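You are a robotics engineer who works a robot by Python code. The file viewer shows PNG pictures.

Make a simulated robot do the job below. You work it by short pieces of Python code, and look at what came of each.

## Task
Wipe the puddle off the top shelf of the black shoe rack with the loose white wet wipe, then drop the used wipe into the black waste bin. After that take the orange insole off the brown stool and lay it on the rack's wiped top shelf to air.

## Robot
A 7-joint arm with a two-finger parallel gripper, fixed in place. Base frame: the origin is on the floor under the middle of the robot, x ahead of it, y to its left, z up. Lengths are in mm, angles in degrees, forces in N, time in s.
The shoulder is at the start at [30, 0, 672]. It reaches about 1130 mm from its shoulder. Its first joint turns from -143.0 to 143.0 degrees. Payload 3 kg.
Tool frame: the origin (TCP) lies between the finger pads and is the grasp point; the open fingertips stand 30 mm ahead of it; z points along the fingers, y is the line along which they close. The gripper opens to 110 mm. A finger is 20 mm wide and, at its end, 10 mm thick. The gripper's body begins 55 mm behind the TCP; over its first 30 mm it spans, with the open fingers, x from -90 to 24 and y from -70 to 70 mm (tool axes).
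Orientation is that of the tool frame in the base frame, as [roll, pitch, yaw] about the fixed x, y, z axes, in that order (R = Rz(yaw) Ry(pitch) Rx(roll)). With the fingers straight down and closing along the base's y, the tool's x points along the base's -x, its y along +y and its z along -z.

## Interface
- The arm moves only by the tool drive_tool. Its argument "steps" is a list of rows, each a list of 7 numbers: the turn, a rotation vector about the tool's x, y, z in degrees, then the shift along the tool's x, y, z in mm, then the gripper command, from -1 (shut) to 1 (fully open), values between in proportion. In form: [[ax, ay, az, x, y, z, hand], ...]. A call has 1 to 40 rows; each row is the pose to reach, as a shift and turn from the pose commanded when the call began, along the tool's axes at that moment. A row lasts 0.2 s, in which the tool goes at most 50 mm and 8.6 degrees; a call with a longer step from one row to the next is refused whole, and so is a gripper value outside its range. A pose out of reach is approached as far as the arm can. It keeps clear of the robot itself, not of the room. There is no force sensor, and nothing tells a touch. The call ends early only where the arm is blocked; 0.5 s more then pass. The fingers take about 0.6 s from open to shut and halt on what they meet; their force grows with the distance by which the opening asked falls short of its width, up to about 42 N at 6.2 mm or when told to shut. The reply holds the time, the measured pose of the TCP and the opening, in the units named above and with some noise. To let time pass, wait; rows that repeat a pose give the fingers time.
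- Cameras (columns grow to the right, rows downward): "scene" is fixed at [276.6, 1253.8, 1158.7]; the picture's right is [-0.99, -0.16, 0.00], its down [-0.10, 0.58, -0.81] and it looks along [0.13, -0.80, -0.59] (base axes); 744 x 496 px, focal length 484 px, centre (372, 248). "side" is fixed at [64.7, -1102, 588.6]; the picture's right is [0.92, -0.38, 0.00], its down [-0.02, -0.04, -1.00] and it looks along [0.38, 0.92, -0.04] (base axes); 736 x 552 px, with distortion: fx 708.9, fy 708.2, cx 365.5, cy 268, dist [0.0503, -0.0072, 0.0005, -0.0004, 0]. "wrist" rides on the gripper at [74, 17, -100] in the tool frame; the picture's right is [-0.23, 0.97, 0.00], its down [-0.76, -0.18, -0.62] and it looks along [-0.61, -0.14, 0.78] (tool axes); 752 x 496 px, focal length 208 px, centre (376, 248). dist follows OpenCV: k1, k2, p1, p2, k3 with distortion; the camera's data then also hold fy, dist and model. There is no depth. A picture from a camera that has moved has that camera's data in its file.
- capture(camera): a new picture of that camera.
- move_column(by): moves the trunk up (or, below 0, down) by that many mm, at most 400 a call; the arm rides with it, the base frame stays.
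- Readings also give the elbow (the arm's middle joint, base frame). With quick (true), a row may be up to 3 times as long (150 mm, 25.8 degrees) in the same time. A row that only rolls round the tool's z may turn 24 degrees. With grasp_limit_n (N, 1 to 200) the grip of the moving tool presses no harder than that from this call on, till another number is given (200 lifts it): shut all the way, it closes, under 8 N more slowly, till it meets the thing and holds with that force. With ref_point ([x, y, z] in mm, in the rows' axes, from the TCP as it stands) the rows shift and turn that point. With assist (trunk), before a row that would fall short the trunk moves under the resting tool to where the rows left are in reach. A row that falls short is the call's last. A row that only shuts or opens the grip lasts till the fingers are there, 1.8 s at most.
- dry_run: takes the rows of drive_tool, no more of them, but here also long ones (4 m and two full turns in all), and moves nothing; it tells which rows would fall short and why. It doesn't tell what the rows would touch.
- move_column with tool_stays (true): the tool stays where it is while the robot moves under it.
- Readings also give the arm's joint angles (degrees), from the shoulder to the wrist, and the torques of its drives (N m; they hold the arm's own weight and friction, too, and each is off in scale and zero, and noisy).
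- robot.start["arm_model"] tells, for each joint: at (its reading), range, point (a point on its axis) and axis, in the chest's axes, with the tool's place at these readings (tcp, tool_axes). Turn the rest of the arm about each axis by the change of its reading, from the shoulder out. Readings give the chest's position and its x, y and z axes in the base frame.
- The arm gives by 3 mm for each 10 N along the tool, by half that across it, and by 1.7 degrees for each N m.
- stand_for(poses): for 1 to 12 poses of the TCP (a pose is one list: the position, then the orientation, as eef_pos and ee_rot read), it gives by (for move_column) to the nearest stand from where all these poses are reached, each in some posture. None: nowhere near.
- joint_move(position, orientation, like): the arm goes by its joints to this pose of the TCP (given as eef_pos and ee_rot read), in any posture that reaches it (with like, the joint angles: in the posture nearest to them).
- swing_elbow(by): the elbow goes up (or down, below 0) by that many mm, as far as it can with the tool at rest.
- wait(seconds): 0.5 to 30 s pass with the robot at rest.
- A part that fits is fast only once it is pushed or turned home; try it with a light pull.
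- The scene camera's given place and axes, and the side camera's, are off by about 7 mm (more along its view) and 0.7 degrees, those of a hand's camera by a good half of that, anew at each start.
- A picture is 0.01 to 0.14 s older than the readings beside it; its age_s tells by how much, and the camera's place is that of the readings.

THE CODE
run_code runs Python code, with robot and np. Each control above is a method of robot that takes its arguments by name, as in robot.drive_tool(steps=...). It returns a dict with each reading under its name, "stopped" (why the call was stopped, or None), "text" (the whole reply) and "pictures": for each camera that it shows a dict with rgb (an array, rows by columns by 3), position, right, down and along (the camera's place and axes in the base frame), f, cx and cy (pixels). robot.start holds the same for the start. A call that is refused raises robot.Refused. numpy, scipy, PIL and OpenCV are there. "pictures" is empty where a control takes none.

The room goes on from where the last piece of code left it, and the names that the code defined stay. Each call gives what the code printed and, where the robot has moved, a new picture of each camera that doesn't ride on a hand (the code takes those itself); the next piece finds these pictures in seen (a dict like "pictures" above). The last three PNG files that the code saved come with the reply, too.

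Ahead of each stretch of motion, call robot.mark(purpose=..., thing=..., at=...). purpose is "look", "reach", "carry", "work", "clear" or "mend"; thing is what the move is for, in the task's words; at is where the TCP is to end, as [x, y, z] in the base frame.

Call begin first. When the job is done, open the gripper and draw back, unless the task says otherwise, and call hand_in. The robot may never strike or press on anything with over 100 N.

Request:
begin()

```text
The code runs in /workdir/runs/start0.
time_s: 0.0
eef_pos: [458.6, 100.8, 646.5]
ee_rot: [-179.9, 0.0, 180.0]
opening: 110.0
joint angles: [-11.7, 9.1, -3.5, 30.1, 11.7, 10.8, 5.0]
joint torques: [-0.26, -15.85, 1.56, -2.63, 0.09, -0.03, 0.26]
elbow: [347.1, 92.7, 1094.4]
trunk travel left (down, up): [-50.0, 440.0]
chest position: [0.1, 0.1, 754.7]
chest axes: [[1.0, -0.0002, -0.0005], [0.0002, 1.0, 0.0], [0.0005, 0.0, 1.0]]
at 0 s; pictures: scene, side
```

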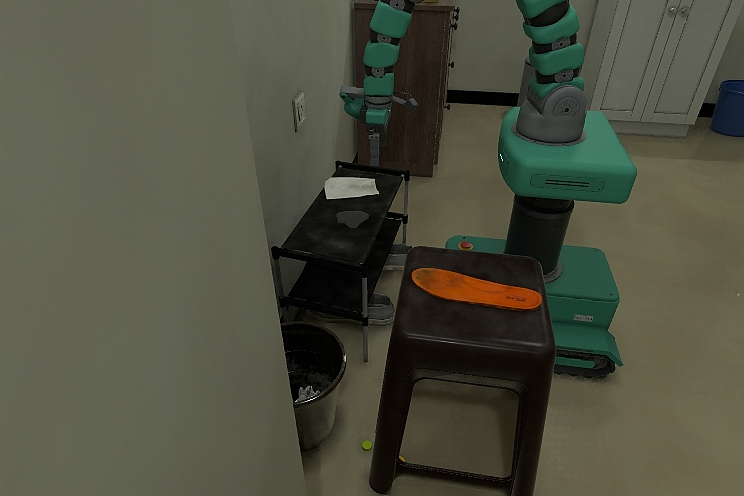

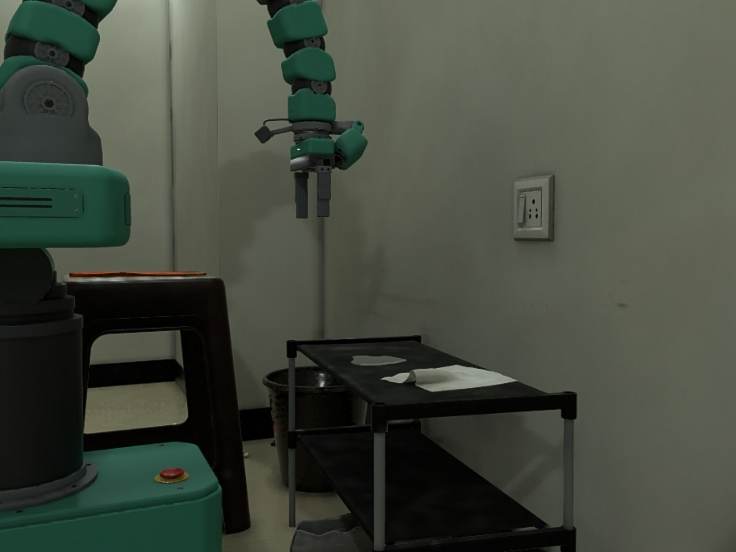

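```python
from PIL import Image
import cv2, json
print({k:(v if k!='pictures' else list(v)) for k,v in robot.start.items()})
P={}
for c in ['scene','side','wrist']:
    r=robot.capture(camera=c)
    P[c]=r['pictures'][c]
    print(c,{k:v for k,v in P[c].items() if k!='rgb'})
    Image.fromarray(P[c]['rgb']).save(f'{c}0.png')
def crop(p,box,s,name,gain=1.0,gamma=1.0):
    a=p['rgb'] if isinstance(p,dict) else p
    im=a[box[1]:box[3],box[0]:box[2]].astype(np.float32)/255
    im=np.clip((im*gain)**gamma,0,1)
    im=cv2.resize(im,None,fx=s,fy=s,interpolation=cv2.INTER_CUBIC)
    Image.fromarray((np.clip(im,0,1)*255).astype(np.uint8)).save(name)
crop(P['scene'],(250,140,570,460),3,'a.png',1.3,0.7)
crop(P['side'],(250,320,600,450),4,'b.png',1.2,0.7)
crop(P['wrist'],(0,0,752,496),2,'c.png',1.2,0.8)
```

```text
{'stopped': None, 'text': 'time_s: 0.0\neef_pos: [458.6, 100.8, 646.5]\nee_rot: [-179.9, 0.0, 180.0]\nopening: 110.0\njoint angles: [-11.7, 9.1, -3.5, 30.1, 11.7, 10.8, 5.0]\njoint torques: [-0.26, -15.85, 1.56, -2.63, 0.09, -0.03, 0.26]\nelbow: [347.1, 92.7, 1094.4]\ntrunk travel left (down, up): [-50.0, 440.0]\nchest position: [0.1, 0.1, 754.7]\nchest axes: [[1.0, -0.0002, -0.0005], [0.0002, 1.0, 0.0], [0.0005, 0.0, 1.0]]', 'time_s': 0.0, 'eef_pos': [458.6, 100.8, 646.5], 'ee_rot': [-179.9, 0.0, 180.0], 'opening': 110.0, 'joint angles': [-11.7, 9.1, -3.5, 30.1, 11.7, 10.8, 5.0], 'joint torques': [-0.26, -15.85, 1.56, -2.63, 0.09, -0.03, 0.26], 'elbow': [347.1, 92.7, 1094.4], 'trunk travel left (down, up)': [-50.0, 440.0], 'chest position': [0.1, 0.1, 754.7], 'chest axes': [[1.0, -0.0002, -0.0005], [0.0002, 1.0, 0.0], [0.0005, 0.0, 1.0]], 'pictures': ['scene', 'wrist', 'side'], 'arm_model': {'at': [-11.67, 9.12, -3.52, 30.14, 11.69, 10.83, 5.02], 'range': [[-141.0, 141.0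], [-24.0, 37.0], [-36.0, 36.0], [-17.0, 37.0], [-164.0, 164.0], [-39.0, 39.0], [-172.0, 172.0]], 'point': [[29.7, 0.0, -83.5], [62.8, 6.8, 140.9], [126.5, 24.5, 268.7], [346.3, 91.1, 339.8], [384.8, 94.5, 279.1], [458.6, 100.9, 88.2], [458.6, 100.9, 28.2]], 'axis': [[0.0005, 0.0, -1.0], [-0.6066, 2.938, -0.0003], [1.7402, 0.3592, -0.9179], [-1.0228, 3.8425, -0.4353], [0.5352, 0.0469, -0.8434], [-0.262, 2.9885, -0.0001], [0.0003, 0.0, -1.0]], 'slides': [False, False, False, False, False, False, False], 'tcp': [458.7, 100.9, -106.8], 'tool_axes': [[-1.0, 0.0002, -0.0003], [0.0002, 1.0, 0.0], [0.0003, 0.0, -1.0]]}}
scene {'position': array([ 276.6, 1253.8, 1158.7]), 'right': array([-0.9867, -0.1627,  0.    ]), 'down': array([-0.0956,  0.5793, -0.8095]), 'along': array([ 0.1317, -0.7987, -0.5872]), 'f': 483.7, 'cx': 372.0, 'cy': 248.0, 'age_s': 0.122}
side {'position': array([   64.7, -1102. ,   588.6]), 'right': array([ 0.9231, -0.3845,  0.    ]), 'down': array([-0.0156, -0.0374, -0.9992]), 'along': array([ 0.3842,  0.9224, -0.0405]), 'f': 708.9, 'cx': 365.5, 'cy': 268.0, 'fy': 708.2, 'dist': array([ 0.0503, -0.0072,  0.0005, -0.0004,  0.    ]), 'model': 'radial', 'age_s': 0.079}
wrist {'position': array([386. , 117.8, 745.7]), 'right': array([2.286e-01, 9.736e-01, 4.000e-04]), 'down': array([ 0.7613, -0.1791,  0.6232]), 'along': array([ 0.6068, -0.1422, -0.7821]), 'f': 208.5, 'cx': 376.0, 'cy': 248.0, 'age_s': 0.025}
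at 0 s; pictures: a.png, b.png, c.png
```

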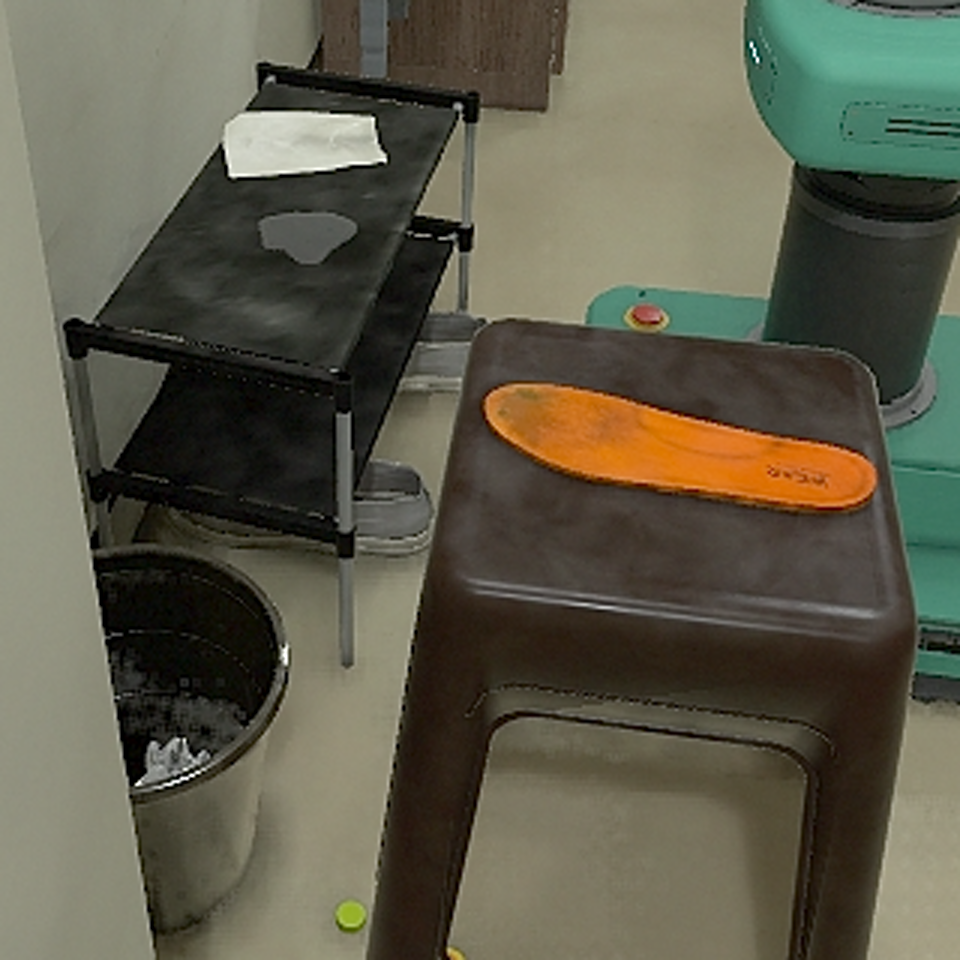

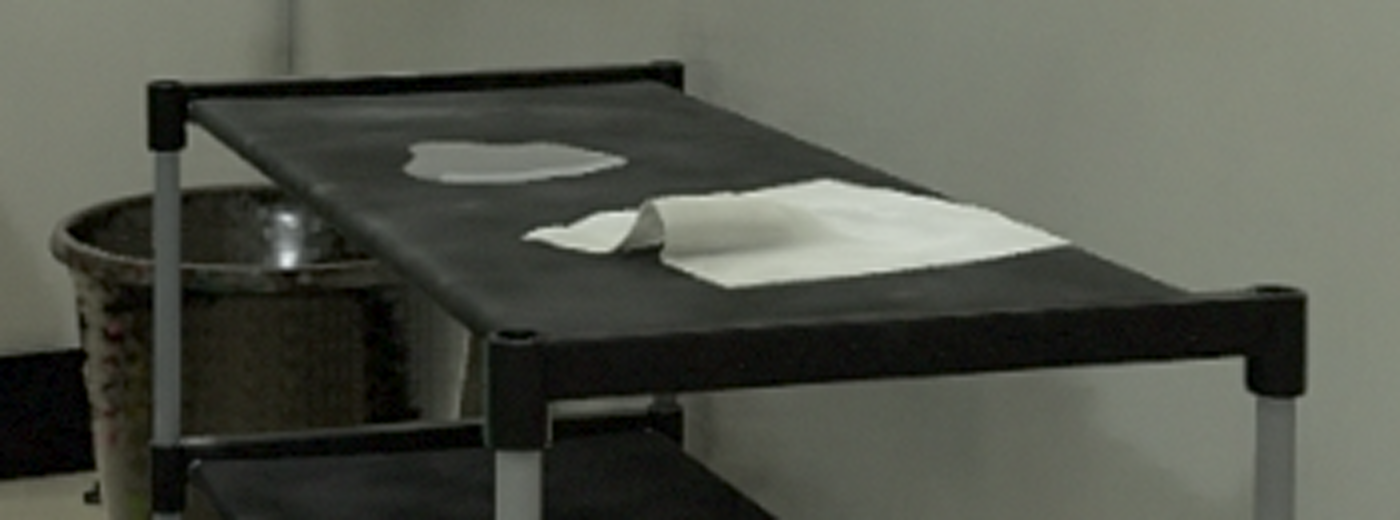

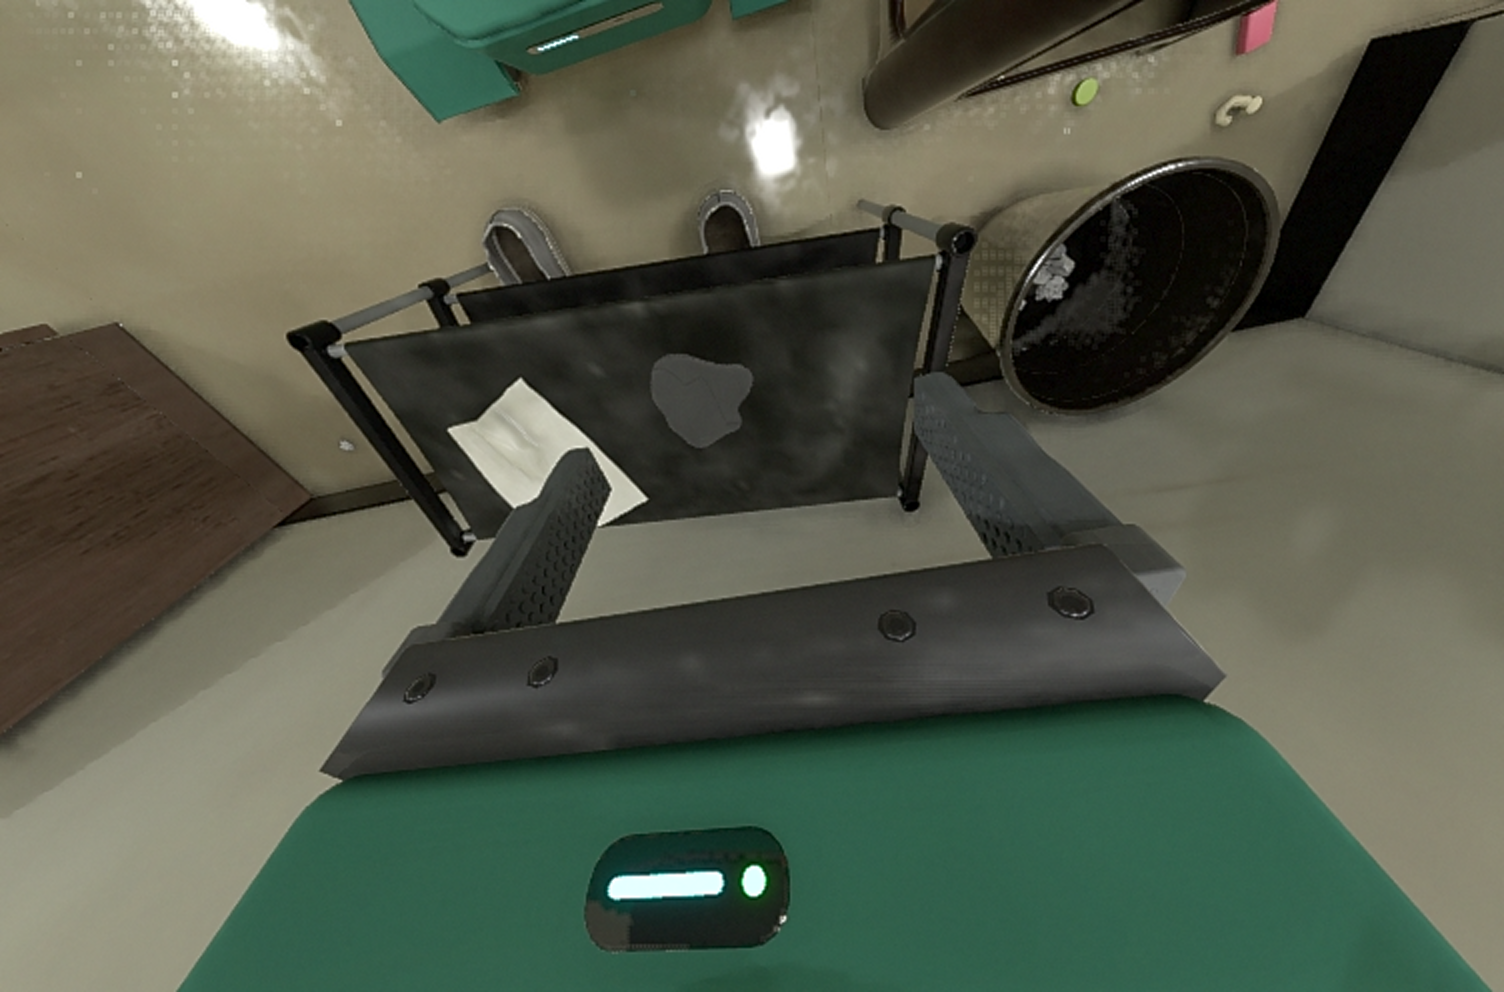

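```python
from scipy.spatial.transform import Rotation as Rot
from scipy.optimize import least_squares
def ray(p,uv):
    u,v=uv
    if 'dist' in p and p['dist'] is not None:
        K=np.array([[p['f'],0,p['cx']],[0,p.get('fy',p['f']),p['cy']],[0,0,1.]])
        x,y=cv2.undistortPoints(np.array([[[u,v]]],float),K,np.array(p['dist'],float))[0,0]
    else:
        x=(u-p['cx'])/p['f']; y=(v-p['cy'])/p['f']
    d=np.array(p['right'])*x+np.array(p['down'])*y+np.array(p['along'])
    return np.array(p['position'],float), d/np.linalg.norm(d)
def proj(p,X):
    X=np.array(X,float)-p['position']
    c=np.array([X@p['right'],X@p['down'],X@p['along']])
    x,y=c[0]/c[2],c[1]/c[2]
    if 'dist' in p and p['dist'] is not None:
        k1,k2,p1,p2,k3=p['dist']; r2=x*x+y*y; f=1+k1*r2+k2*r2*r2+k3*r2**3
        x,y=x*f+2*p1*x*y+p2*(r2+2*x*x), y*f+p1*(r2+2*y*y)+2*p2*x*y
    return np.array([p['cx']+p['f']*x,p['cy']+p.get('fy',p['f'])*y])
def onz(p,uv,z):
    o,d=ray(p,uv); return o+d*(z-o[2])/d[2]
def tri(obs):
    A=np.zeros((3,3));b=np.zeros(3)
    for p,uv in obs:
        o,d=ray(p,uv);M=np.eye(3)-np.outer(d,d);A+=M;b+=M@o
    X=np.linalg.solve(A,b)
    return X,[np.round(proj(p,X)-uv,1) for p,uv in obs]
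np.set_printoptions(precision=1,suppress=True)
def grid(p,box,s,name,gain=1.2,gamma=0.7,step=10,pts=()):
    a=p['rgb']
    im=a[box[1]:box[3],box[0]:box[2]].astype(np.float32)/255
    im=np.clip((im*gain),0,1)**gamma
    im=cv2.resize(im,None,fx=s,fy=s,interpolation=cv2.INTER_CUBIC)
    im=(np.clip(im,0,1)*255).astype(np.uint8).copy()
    for u in range((box[0]//step+1)*step,box[2],step):
        x=int((u-box[0]+.5)*s); cv2.line(im,(x,0),(x,8),(255,255,0),1)
        if u%(2*step)==0: cv2.putText(im,str(u),(x-12,20),0,0.4,(255,255,0),1)
    for v in range((box[1]//step+1)*step,box[3],step):
        y=int((v-box[1]+.5)*s); cv2.line(im,(0,y),(8,y),(255,255,0),1)
        if v%(2*step)==0: cv2.putText(im,str(v),(10,y+4),0,0.4,(255,255,0),1)
    for q in pts:
        cv2.drawMarker(im,(int((q[0]-box[0]+.5)*s),int((q[1]-box[1]+.5)*s)),(255,0,0),cv2.MARKER_CROSS,10,1)
    Image.fromarray(im).save(name)
grid(P['scene'],(260,150,420,290),8,'a.png')
grid(P['side'],(275,325,585,425),5,'b.png')
grid(P['wrist'],(130,90,500,290),4,'c.png')
```

```text
at 0 s; pictures: a.png, b.png, c.png
```

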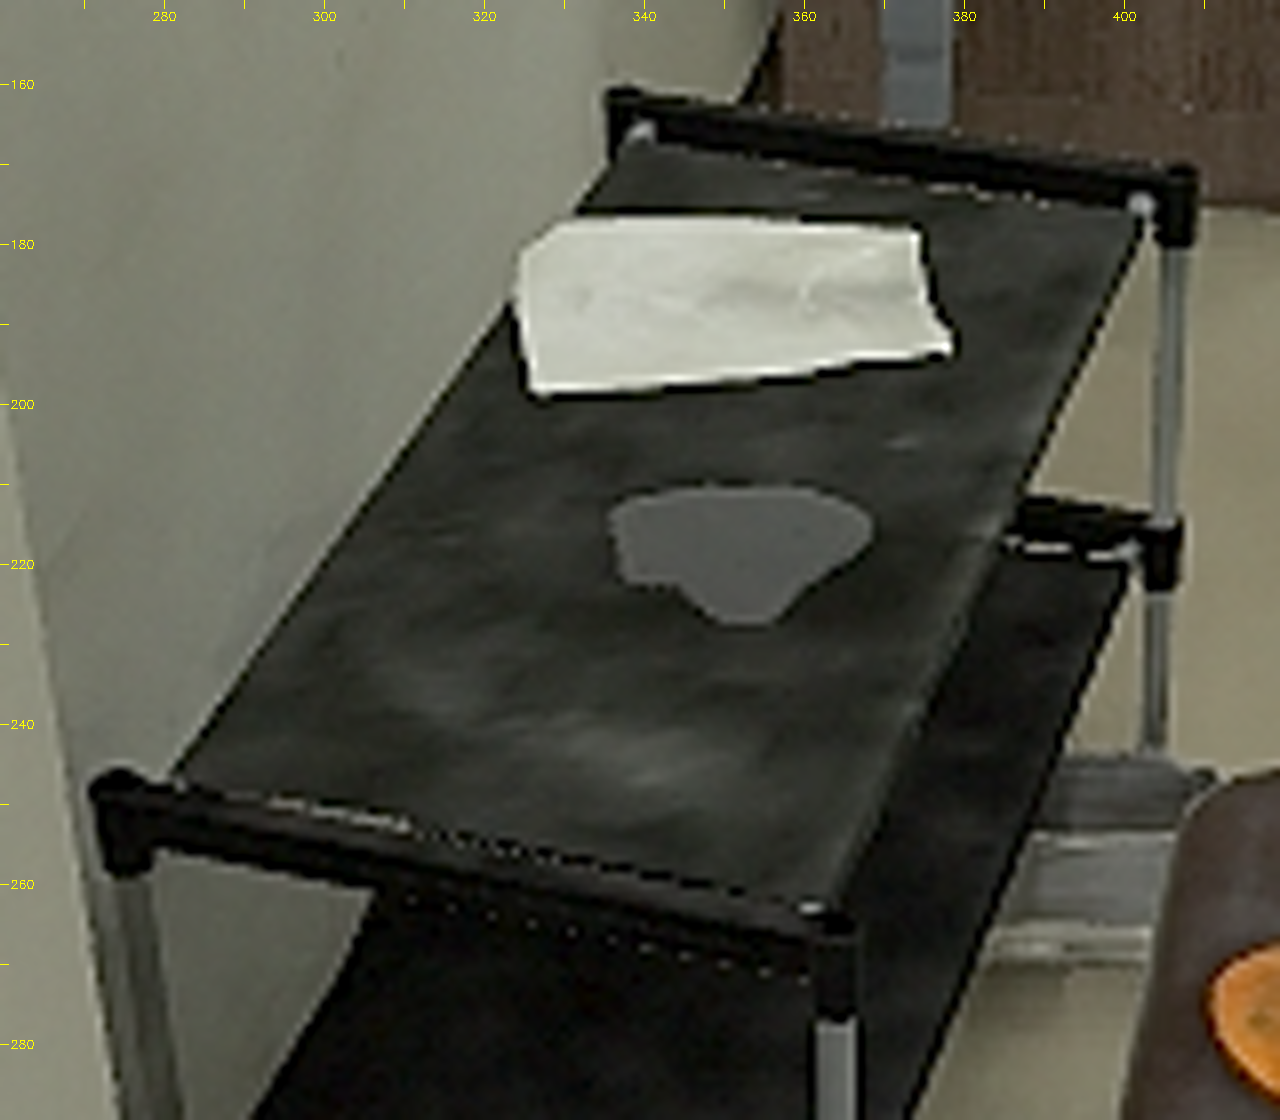

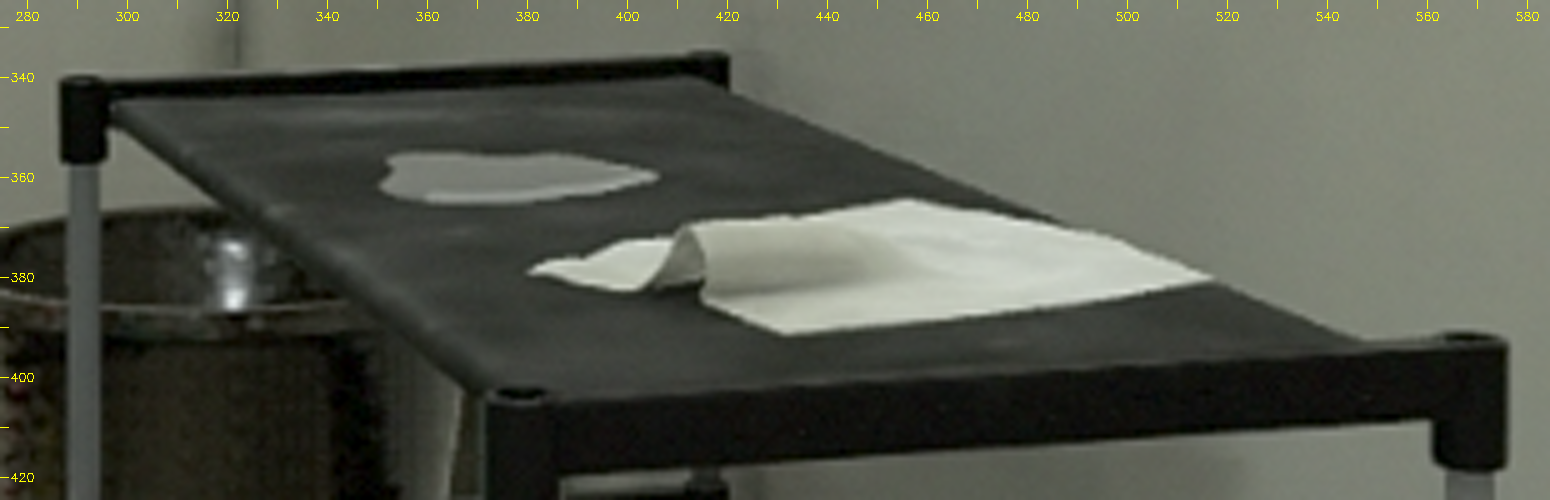

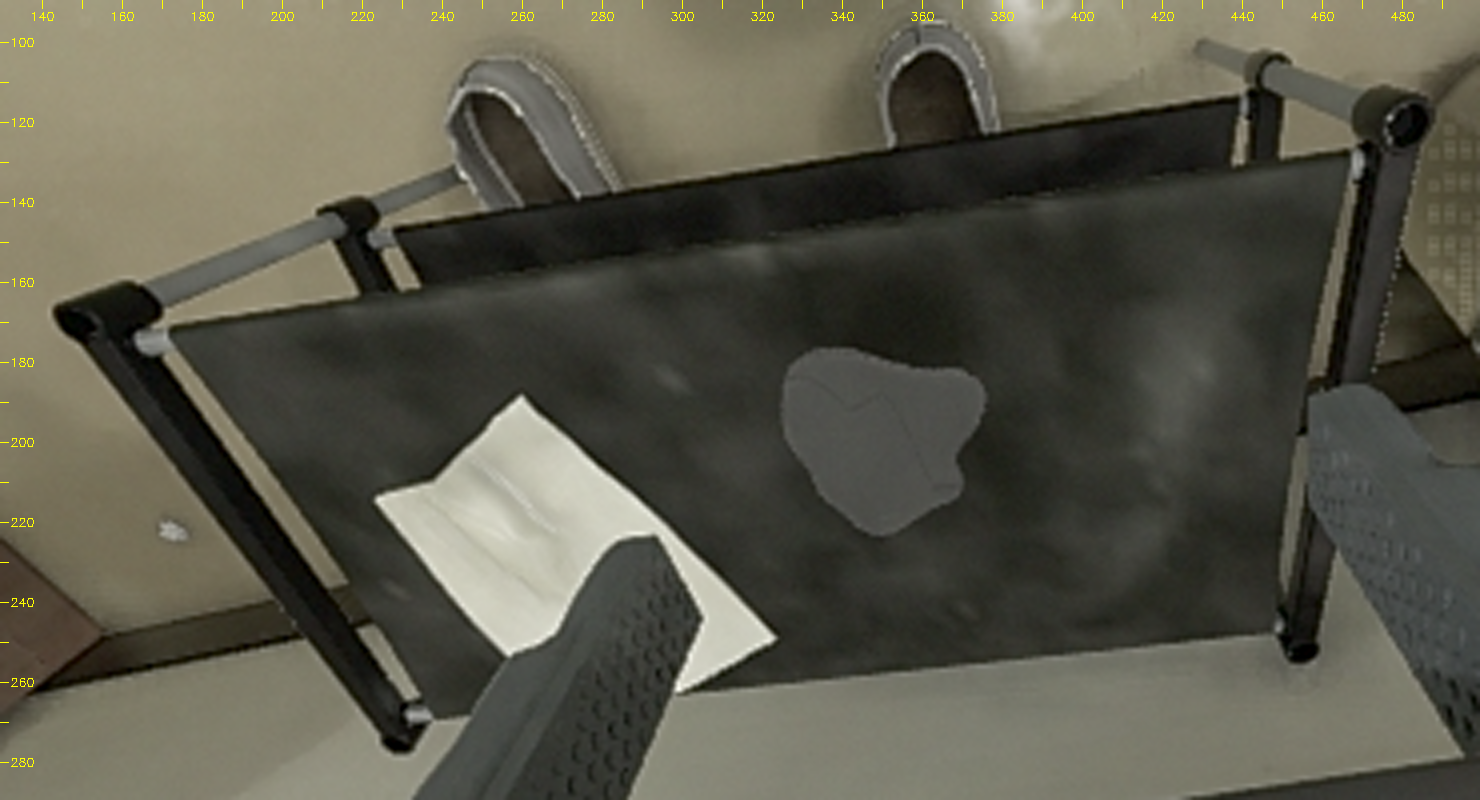

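```python
L={'A':dict(scene=(406.5,171.5),side=(378.5,403),wrist=(148.5,169.5)),
'B':dict(scene=(337.5,161.5),side=(568.5,392),wrist=(229.3,274.5)),
'C':dict(scene=(363.5,265.5),side=(291,340.5),wrist=(481,119.5)),
'D':dict(scene=(274,247.7),side=(416,335.5),wrist=(454.5,252)),
'W1':dict(scene=(378.5,193.5),side=(380,379),wrist=(259.7,188)),
'W2':dict(scene=(374,178),side=(431.5,391.3),wrist=(223,213.7)),
'W3':dict(scene=(326,198.7),side=(456,364.5),wrist=(323.5,249))}
for k,o in L.items():
    print(k,*tri([(P[c],np.array(uv)) for c,uv in o.items()]))
grid(P['side'],(240,100,380,230),8,'a.png')
grid(P['scene'],(330,70,430,180),8,'b.png')
grid(P['scene'],(395,235,565,375),7,'c.png')
```

```text
A [ 412.7 -291.5  378.5] [array([-1.4, -1.7]), array([-5.3,  3.9]), array([1.2, 0.5])]
B [ 672.2 -331.7  377.1] [array([-1.5, -1.6]), array([-5.1,  5.4]), array([-0.9,  0.7])]
C [466.4 264.7 379.3] [array([-1.5, -2.4]), array([-2.6,  3.1]), array([1.9, 0.2])]
D [725.4 224.6 379.1] [array([-1.5, -2.6]), array([-2.8,  3.8]), array([0.7, 0.7])]
W1 [ 487.6 -127.6  373.2] [array([-1.5, -1.6]), array([-4.1,  3.1]), array([0.3, 0.4])]
W2 [ 519.5 -232.3  372.6] [array([-1.4, -1.3]), array([-4.5,  3.6]), array([-0.2,  0.6])]
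W3 [651.5 -68.9 372.9] [array([-1.7, -1.9]), array([-4.1,  3.8]), array([-0.2,  0.4])]
at 0 s; pictures: a.png, b.png, c.png
```

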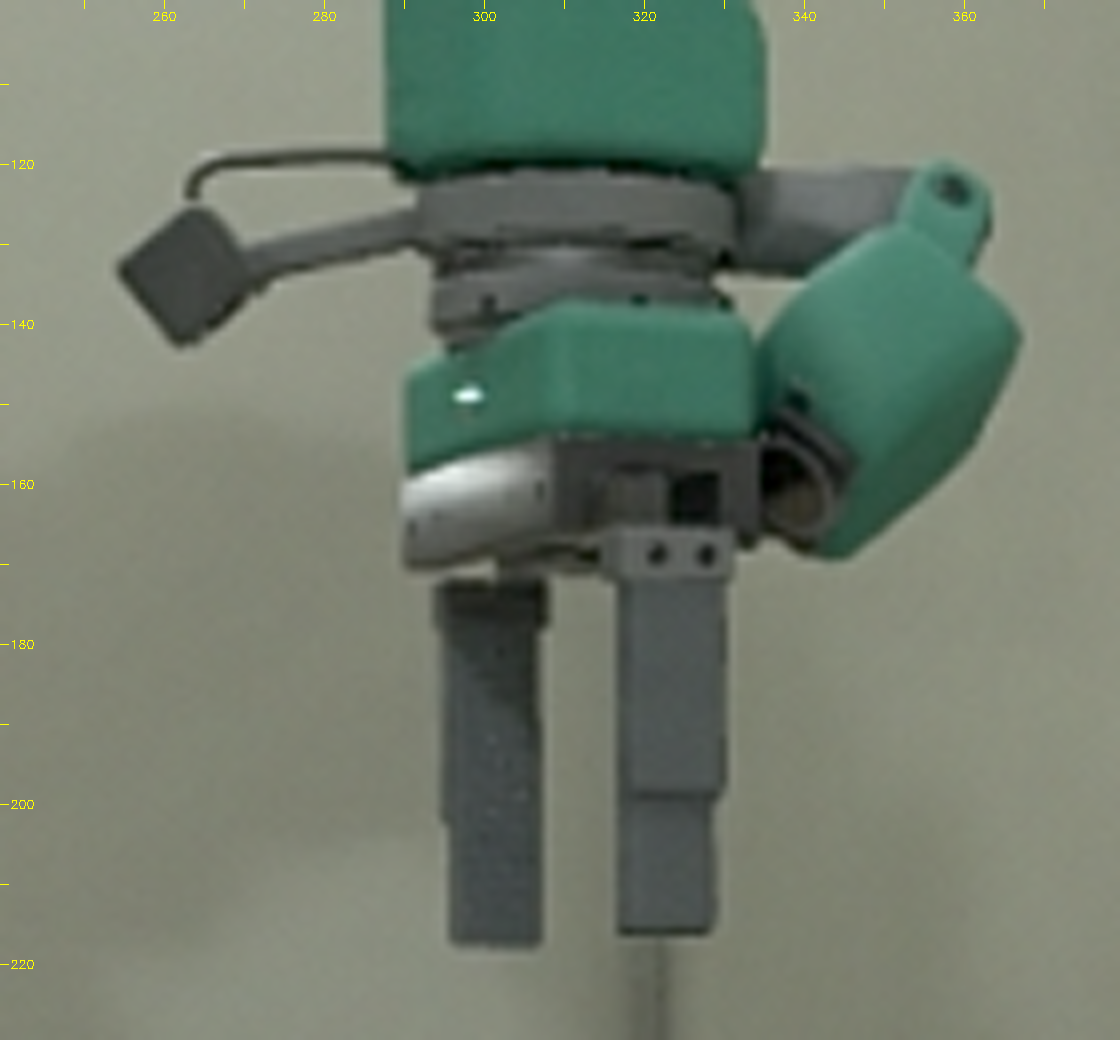

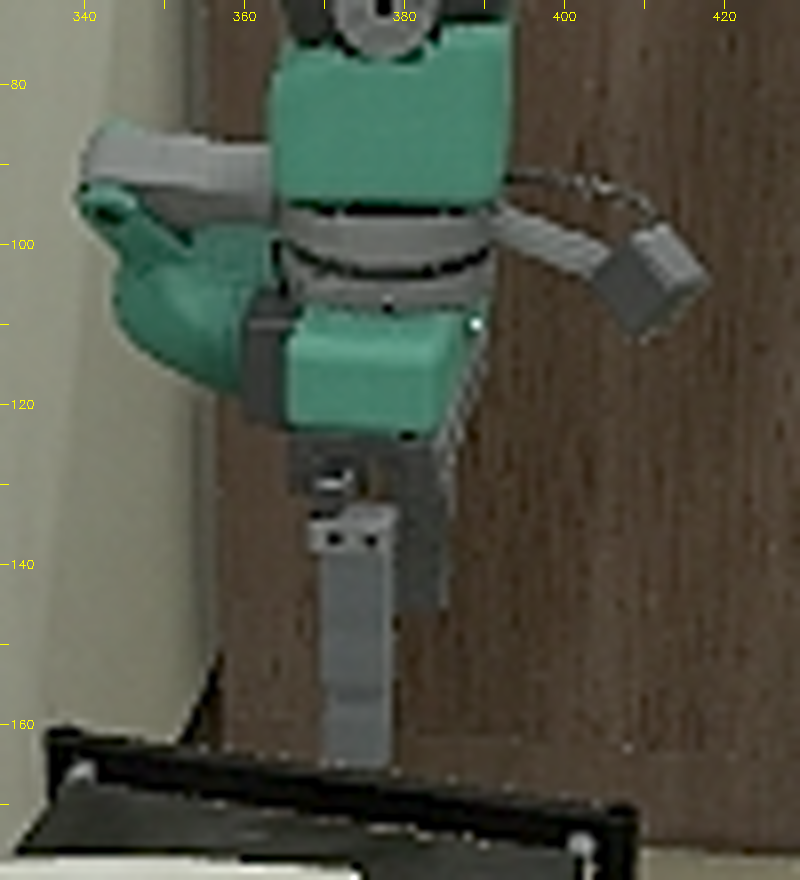

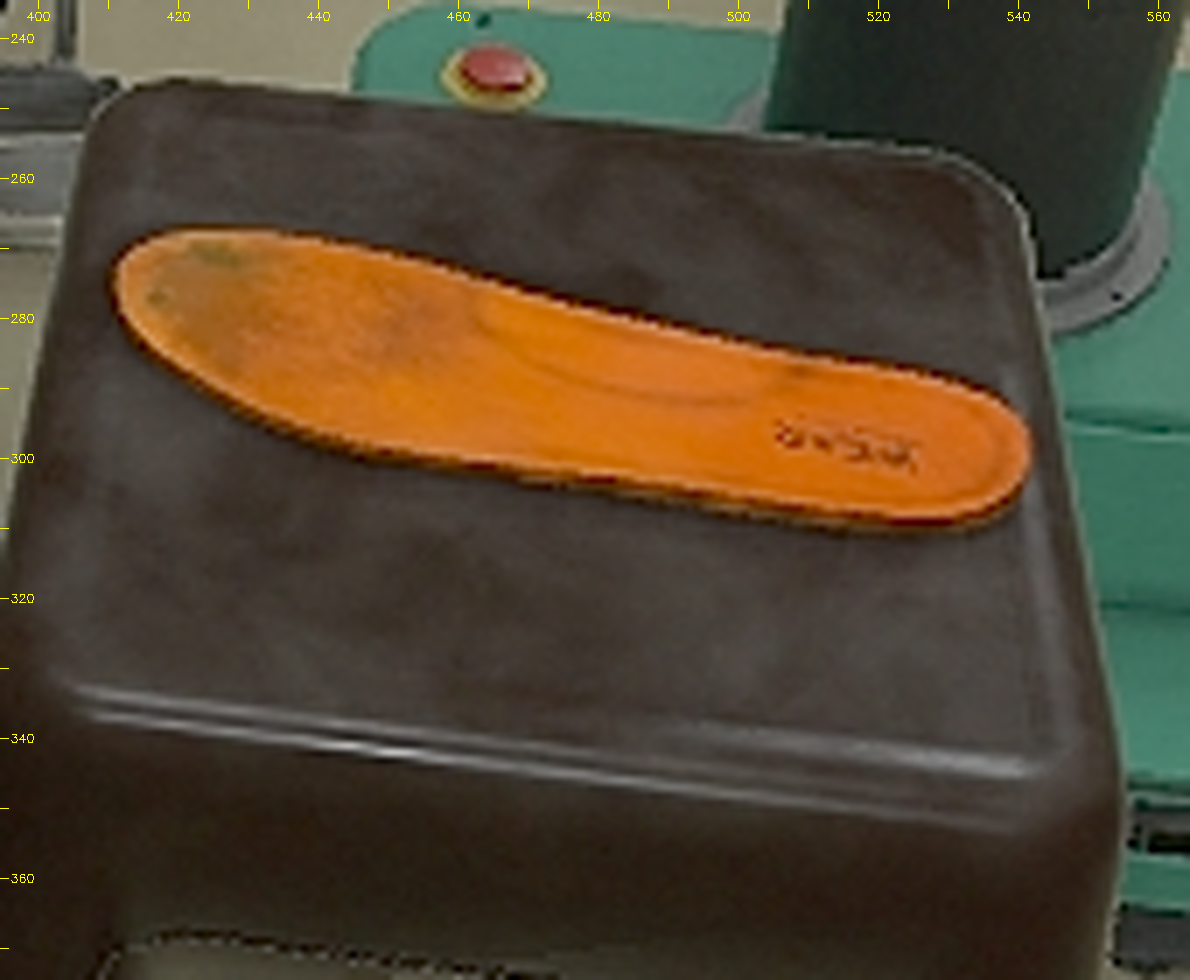

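```python
for c,X in [('side',(458.6,40.8,616.5)),('side',(458.6,160.8,616.5)),('scene',(458.6,165.8,616.5)),('scene',(458.6,45.8,616.5))]:
    print(c,X,proj(P[c],X))
for y in (35.8,45.8,155.8,165.8):
    for x in (448.6,468.6):
        print((x,y),proj(P['wrist'],(x,y,616.5)))
grid(P['wrist'],(240,170,520,330),5,'c.png',pts=[proj(P['wrist'],(x,y,616.5)) for y in (35.8,45.8,155.8,165.8) for x in (448.6,468.6)])
grid(P['side'],(50,255,240,300),8,'a.png')
grid(P['wrist'],(470,50,670,230),6,'b.png')
```

```text
side (458.6, 40.8, 616.5) [320.9 222.8]
side (458.6, 160.8, 616.5) [299.7 224.2]
scene (458.6, 165.8, 616.5) [371.  164.6]
scene (458.6, 45.8, 616.5) [378.3 145. ]
(448.6, 35.8) [285.3 222.9]
(468.6, 35.8) [297.9 244.2]
(448.6, 45.8) [298.  220.1]
(468.6, 45.8) [309.8 241.9]
(448.6, 155.8) [456.  186.1]
(468.6, 155.8) [455.9 213. ]
(448.6, 165.8) [472.2 182.6]
(468.6, 165.8) [470.7 210.1]
at 0 s; pictures: c.png, a.png, b.png
```

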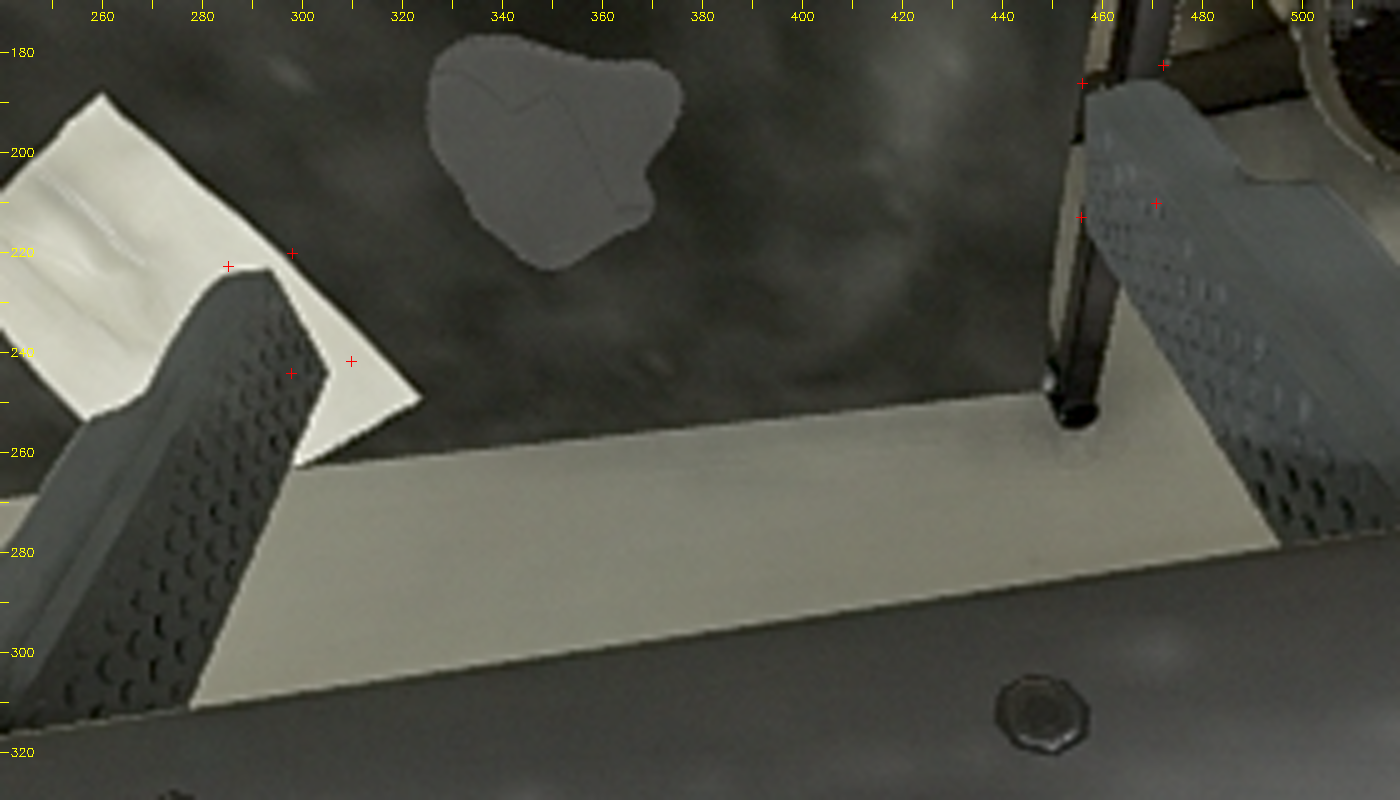

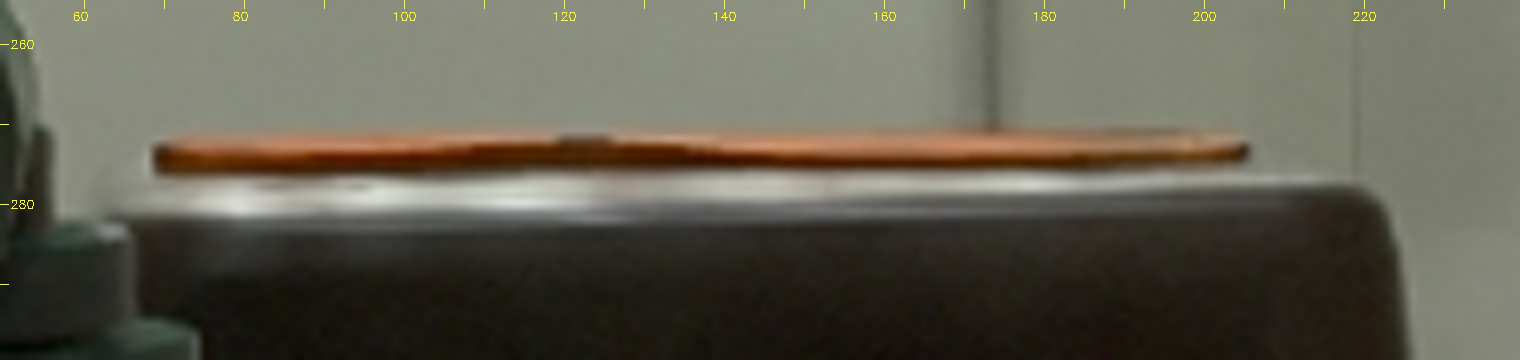

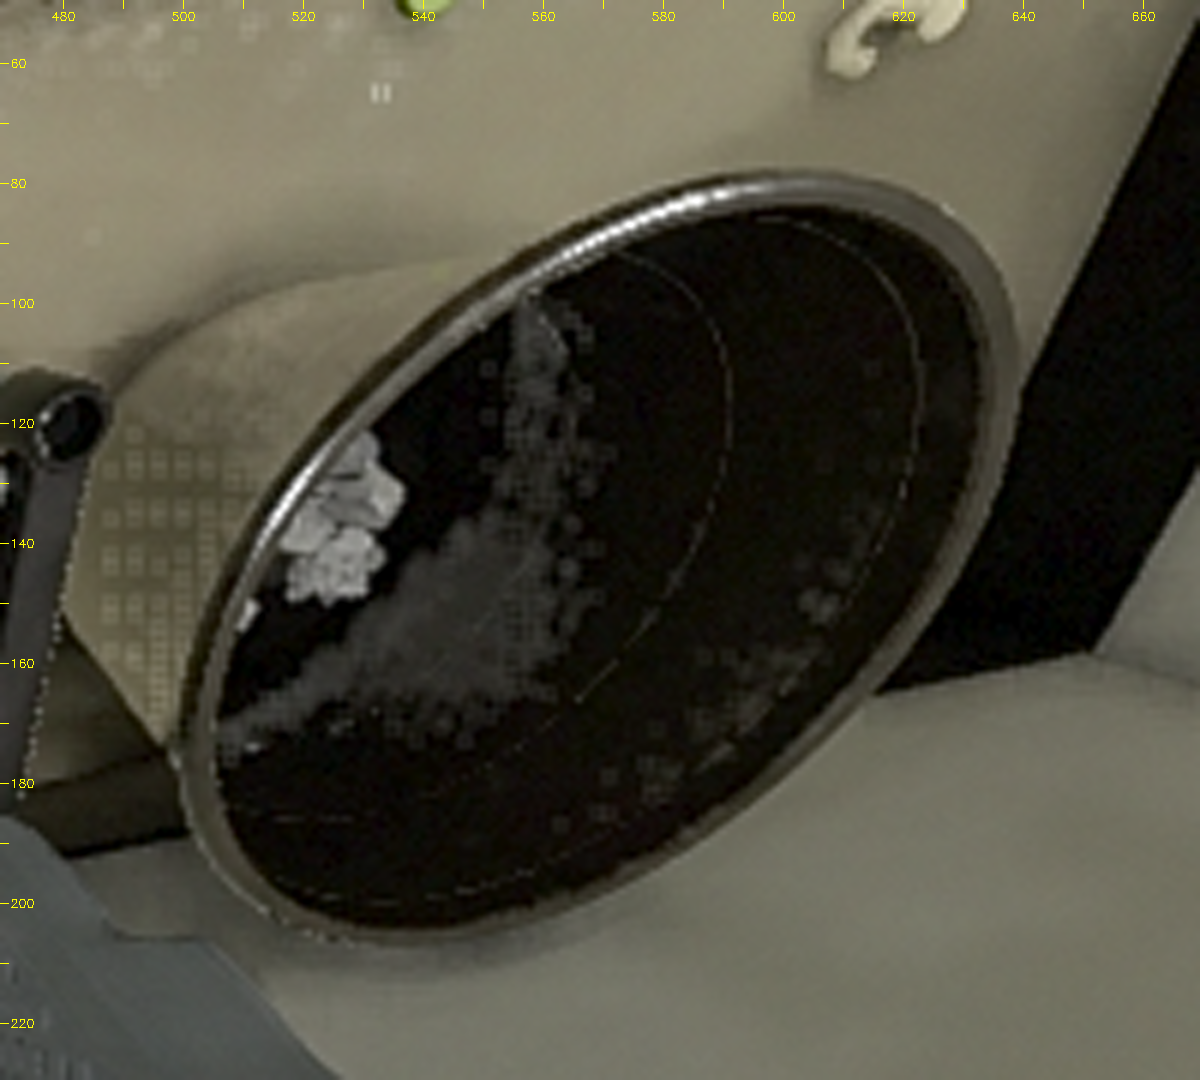

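```python
def adj(p,d):
    q=dict(p); B=np.array([p['right'],p['down'],p['along']],float).T
    q['position']=np.array(p['position'],float)+B@d[:3]
    B2=B@Rot.from_rotvec(np.radians(d[3:6])).as_matrix()
    q['right'],q['down'],q['along']=B2.T
    return q
def pose(r):
    return np.array(r['eef_pos'],float),Rot.from_euler('xyz',r['ee_rot'],degrees=True).as_matrix()
# views: name->(cam,pic)
V={'scene':('scene',P['scene']),'side':('side',P['side']),'wrist':('wrist',P['wrist'])}
L['cap']=dict(scene=(366.5,445),wrist=(542.5,46))
L['footC']=dict(scene=(365.5,361),wrist=(429.5,101),side=(292,526.5))
KN=[('side',(458.6,40.8,616.5),(322.8,216.3),.7),('side',(458.6,160.8,616.5),(301.5,217.7),.7),
('scene',(458.6,163.8,616.5),(374,165.3),.7),
('wrist',(449.3,45.8,616.5),(293.5,223.3),1.2),('wrist',(467.9,45.8,616.5),(305.3,244.3),1.2),
('wrist',(449.3,155.8,616.5),(456.5,188.3),1.2),('wrist',(467.9,155.8,616.5),(456.5,213),1.2)]
SAME=[['A','B','C','D'],['W1','W2','W3']]
ZK={'footC':(0,2),'cap':(8,5)}
cams=['scene','side','wrist']
def BA():
    names=list(L)
    X0=[tri([(V[v][1],np.array(uv)) for v,uv in L[k].items()])[0] for k in names]
    def res(x):
        D={c:x[6*i:6*i+6] for i,c in enumerate(cams)}
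        Q={v:adj(p,D[c]) for v,(c,p) in V.items()}
        X=dict(zip(names,x[18:].reshape(-1,3)))
        r=[]
        for c in cams:
            s=0.55 if c=='wrist' else 1
            r+=list(D[c]/(np.array([4.5,4.5,8,.45,.45,.45])*s))
        for k in names:
            for v,uv in L[k].items(): r+=list((proj(Q[v],X[k])-uv)/0.6)
        for v,Y,uv,s in KN: r+=list((proj(Q[v],Y)-uv)/s)
        for g in SAME:
            z=np.array([X[k][2] for k in g]); r+=list((z-z.mean())/0.7)
        for k,(z,s) in ZK.items(): r.append((X[k][2]-z)/s)
        return np.array(r)
    s=least_squares(res,np.r_[np.zeros(18),np.ravel(X0)])
    D={c:s.x[6*i:6*i+6] for i,c in enumerate(cams)}
    X=dict(zip(names,s.x[18:].reshape(-1,3)))
    C=np.linalg.inv(s.jac.T@s.jac); sd=np.sqrt(np.diag(C))[18:].reshape(-1,3)
    print('cost',s.cost,len(s.fun))
    for c in cams: print(c,np.round(D[c],2).tolist())
    for k,e in zip(names,sd): print(k,X[k],e,[np.round(proj(adj(V[v][1],D[V[v][0]]),X[k])-uv,1).tolist() for v,uv in L[k].items()])
    for v,Y,uv,s_ in KN: print(v,np.round(proj(adj(V[v][1],D[V[v][0]]),Y)-uv,1))
    return D,X
D,X=BA()
Q={c:adj(P[c],D[c]) for c in cams}
```

```text
cost 8.919626559085653 93
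scene [-1.62, -2.24, 4.98, 0.01, -0.21, -0.01]
side [-3.32, 4.34, 5.55, -0.33, -0.03, 0.14]
wrist [1.27, -2.11, 3.94, -0.17, 0.08, -0.11]
A [ 414.9 -292.   374.2] [1.3 2.5 1.2] [[0.3, -0.3], [-0.1, 0.3], [0.2, 0.1]]
B [ 675.5 -328.8  373.6] [1.7 2.3 1.3] [[-0.4, 0.1], [-0.3, 0.1], [-0.3, 0.6]]
C [467.7 263.5 373.8] [1.1 1.4 1.1] [[0.5, -0.1], [0.2, 0.0], [0.1, 0.1]]
D [727.  225.4 373.8] [1.6 1.8 1.2] [[0.2, -0.1], [-0.0, 0.1], [0.1, 0.2]]
W1 [ 489.8 -127.6  367.9] [1.2 1.8 1.2] [[0.2, 0.4], [0.2, -0.1], [-0.0, -0.1]]
W2 [ 521.8 -231.2  367.8] [1.3 2.1 1.2] [[0.2, 0.5], [0.1, -0.2], [-0.1, 0.1]]
W3 [654.1 -67.8 367.9] [1.4 1.7 1.2] [[-0.4, 0.2], [-0.1, -0.0], [-0.2, -0.0]]
cap [415.  545.9   7.8] [2.2 2.8 2.7] [[-0.4, -0.0], [-0.1, -0.3]]
footC [467.2 261.4  -0.9] [1.9 2.3 1.7] [[0.2, -0.3], [0.3, -0.0], [0.1, 0.0]]
side [ 0.1 -0.3]
side [-0. -0.]
scene [-0.5 -0.4]
wrist [ 0.7 -0.9]
wrist [ 0.4 -1.3]
wrist [-0.3 -0.1]
wrist [-0.5  0.8]
at 0 s; pictures: none, as the robot has not moved
```

```python
ZS=366.5
def topview(p,z,box,s=2,gain=1.2,gamma=0.7):
    # picture: up = +x, left = +y
    x0,x1,y0,y1=box
    xs=np.arange(x1,x0,-1/s); ys=np.arange(y1,y0,-1/s)
    XX,YY=np.meshgrid(xs,ys,indexing='ij')
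    W=np.stack([XX,YY,np.full_like(XX,z)],-1)-p['position']
    c=np.stack([W@p['right'],W@p['down'],W@p['along']],-1)
    x,y=c[...,0]/c[...,2],c[...,1]/c[...,2]
    if 'dist' in p:
        k1,k2,p1,p2,k3=p['dist']; r2=x*x+y*y; f=1+k1*r2+k2*r2*r2
        x,y=x*f+2*p1*x*y+p2*(r2+2*x*x), y*f+p1*(r2+2*y*y)+2*p2*x*y
    u=(p['cx']+p['f']*x).astype(np.float32); v=(p['cy']+p.get('fy',p['f'])*y).astype(np.float32)
    im=cv2.remap(p['rgb'],u,v,cv2.INTER_CUBIC)
    im=(np.clip(im/255*gain,0,1)**gamma*255).astype(np.uint8).copy()
    for gx in range(int(np.ceil(x0/50))*50,int(x1)+1,50):
        r=int((x1-gx)*s); im[max(r,0):r+1,::6]=(255,255,0); cv2.putText(im,f'x{gx}',(2,r-2),0,.4,(255,255,0),1)
    for gy in range(int(np.ceil(y0/50))*50,int(y1)+1,50):
        c_=int((y1-gy)*s); im[::6,max(c_,0):c_+1]=(255,255,0); cv2.putText(im,f'y{gy}',(c_+2,12),0,.4,(255,255,0),1)
    return im
def save(im,n): Image.fromarray(im).save(n)
box=(390,760,-350,290)
save(np.vstack([topview(Q['wrist'],ZS,box),topview(Q['scene'],ZS,box)]),'a.png')
print('ridge top near',tri([(Q['side'],np.array((412,370.))),(Q['wrist'],np.array((238,209.7)))]))
for uv in [(404,383),(415,384.5)]: print('ridge foot',onz(Q['side'],uv,367.5))
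# bin
rimW=[(499.5,175),(502,156),(512,135),(530,113),(560,90),(590,78.5),(604,77.5),(625,82.5),(637,98),(639.5,113),(634,137),(615,166),(590,187),(560,202),(535,207),(515,202),(503,188)]
for z in (260,280,300,320):
    pts=np.array([onz(Q['wrist'],uv,z)[:2] for uv in rimW])
    f=least_squares(lambda c:np.hypot(*(pts-c[:2]).T)-c[2],[620,450,130])
    c=f.x; print(z,c,np.std(f.fun))
    ring=np.array([[c[0]+c[2]*np.cos(t),c[1]+c[2]*np.sin(t),z] for t in np.linspace(0,6.28,200)])
    for cam in ('side','scene'):
        uv=np.array([proj(Q[cam],q) for q in ring]); print('  ',cam,uv.min(0),uv.max(0))
print('heel',tri([(Q['side'],np.array((68.5,273.))),(Q['scene'],np.array((542,298.)))]))
print('toe',tri([(Q['side'],np.array((205.5,273.))),(Q['scene'],np.array((410.7,274.5)))]))
grid(P['scene'],(270,310,370,460),6,'b.png')
grid(P['side'],(250,350,400,500),6,'c.png')
```

```text
ridge top near (array([ 515.3, -180.1,  387.8]), [array([-1.1,  0.7]), array([-0.,  1.])])
ridge foot [ 510.9 -166.1  367.5]
ridge foot [ 521.  -181.7  367.5]
260 [599.2 487.8 129.6] 1.6747589533664715
   side [262.3 362.3] [372.5 383.6]
   scene [240.4 315.6] [348.2 397.4]
280 [590.4 472.5 124.3] 1.6051661361690095
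   side [262.6 356. ] [369.3 375.6]
   scene [247.3 307.9] [350.5 384.6]
300 [581.6 457.1 118.9] 1.5355733189715801
   side [262.8 349.6] [366.  367.5]
   scene [254.2 300.1] [352.9 371.9]
320 [572.7 441.8 113.5] 1.4659805017741752
   side [263. 343.] [362.7 359.2]
   scene [261.1 292.3] [355.3 359.2]
heel (array([ 64.4, 477.9, 507.9]), [array([0.4, 0.1]), array([0.3, 0. ])])
toe (array([331.8, 441.7, 503.7]), [array([ 0.2, -0.1]), array([0.1, 0.1])])
at 0 s; pictures: a.png, b.png, c.png
```

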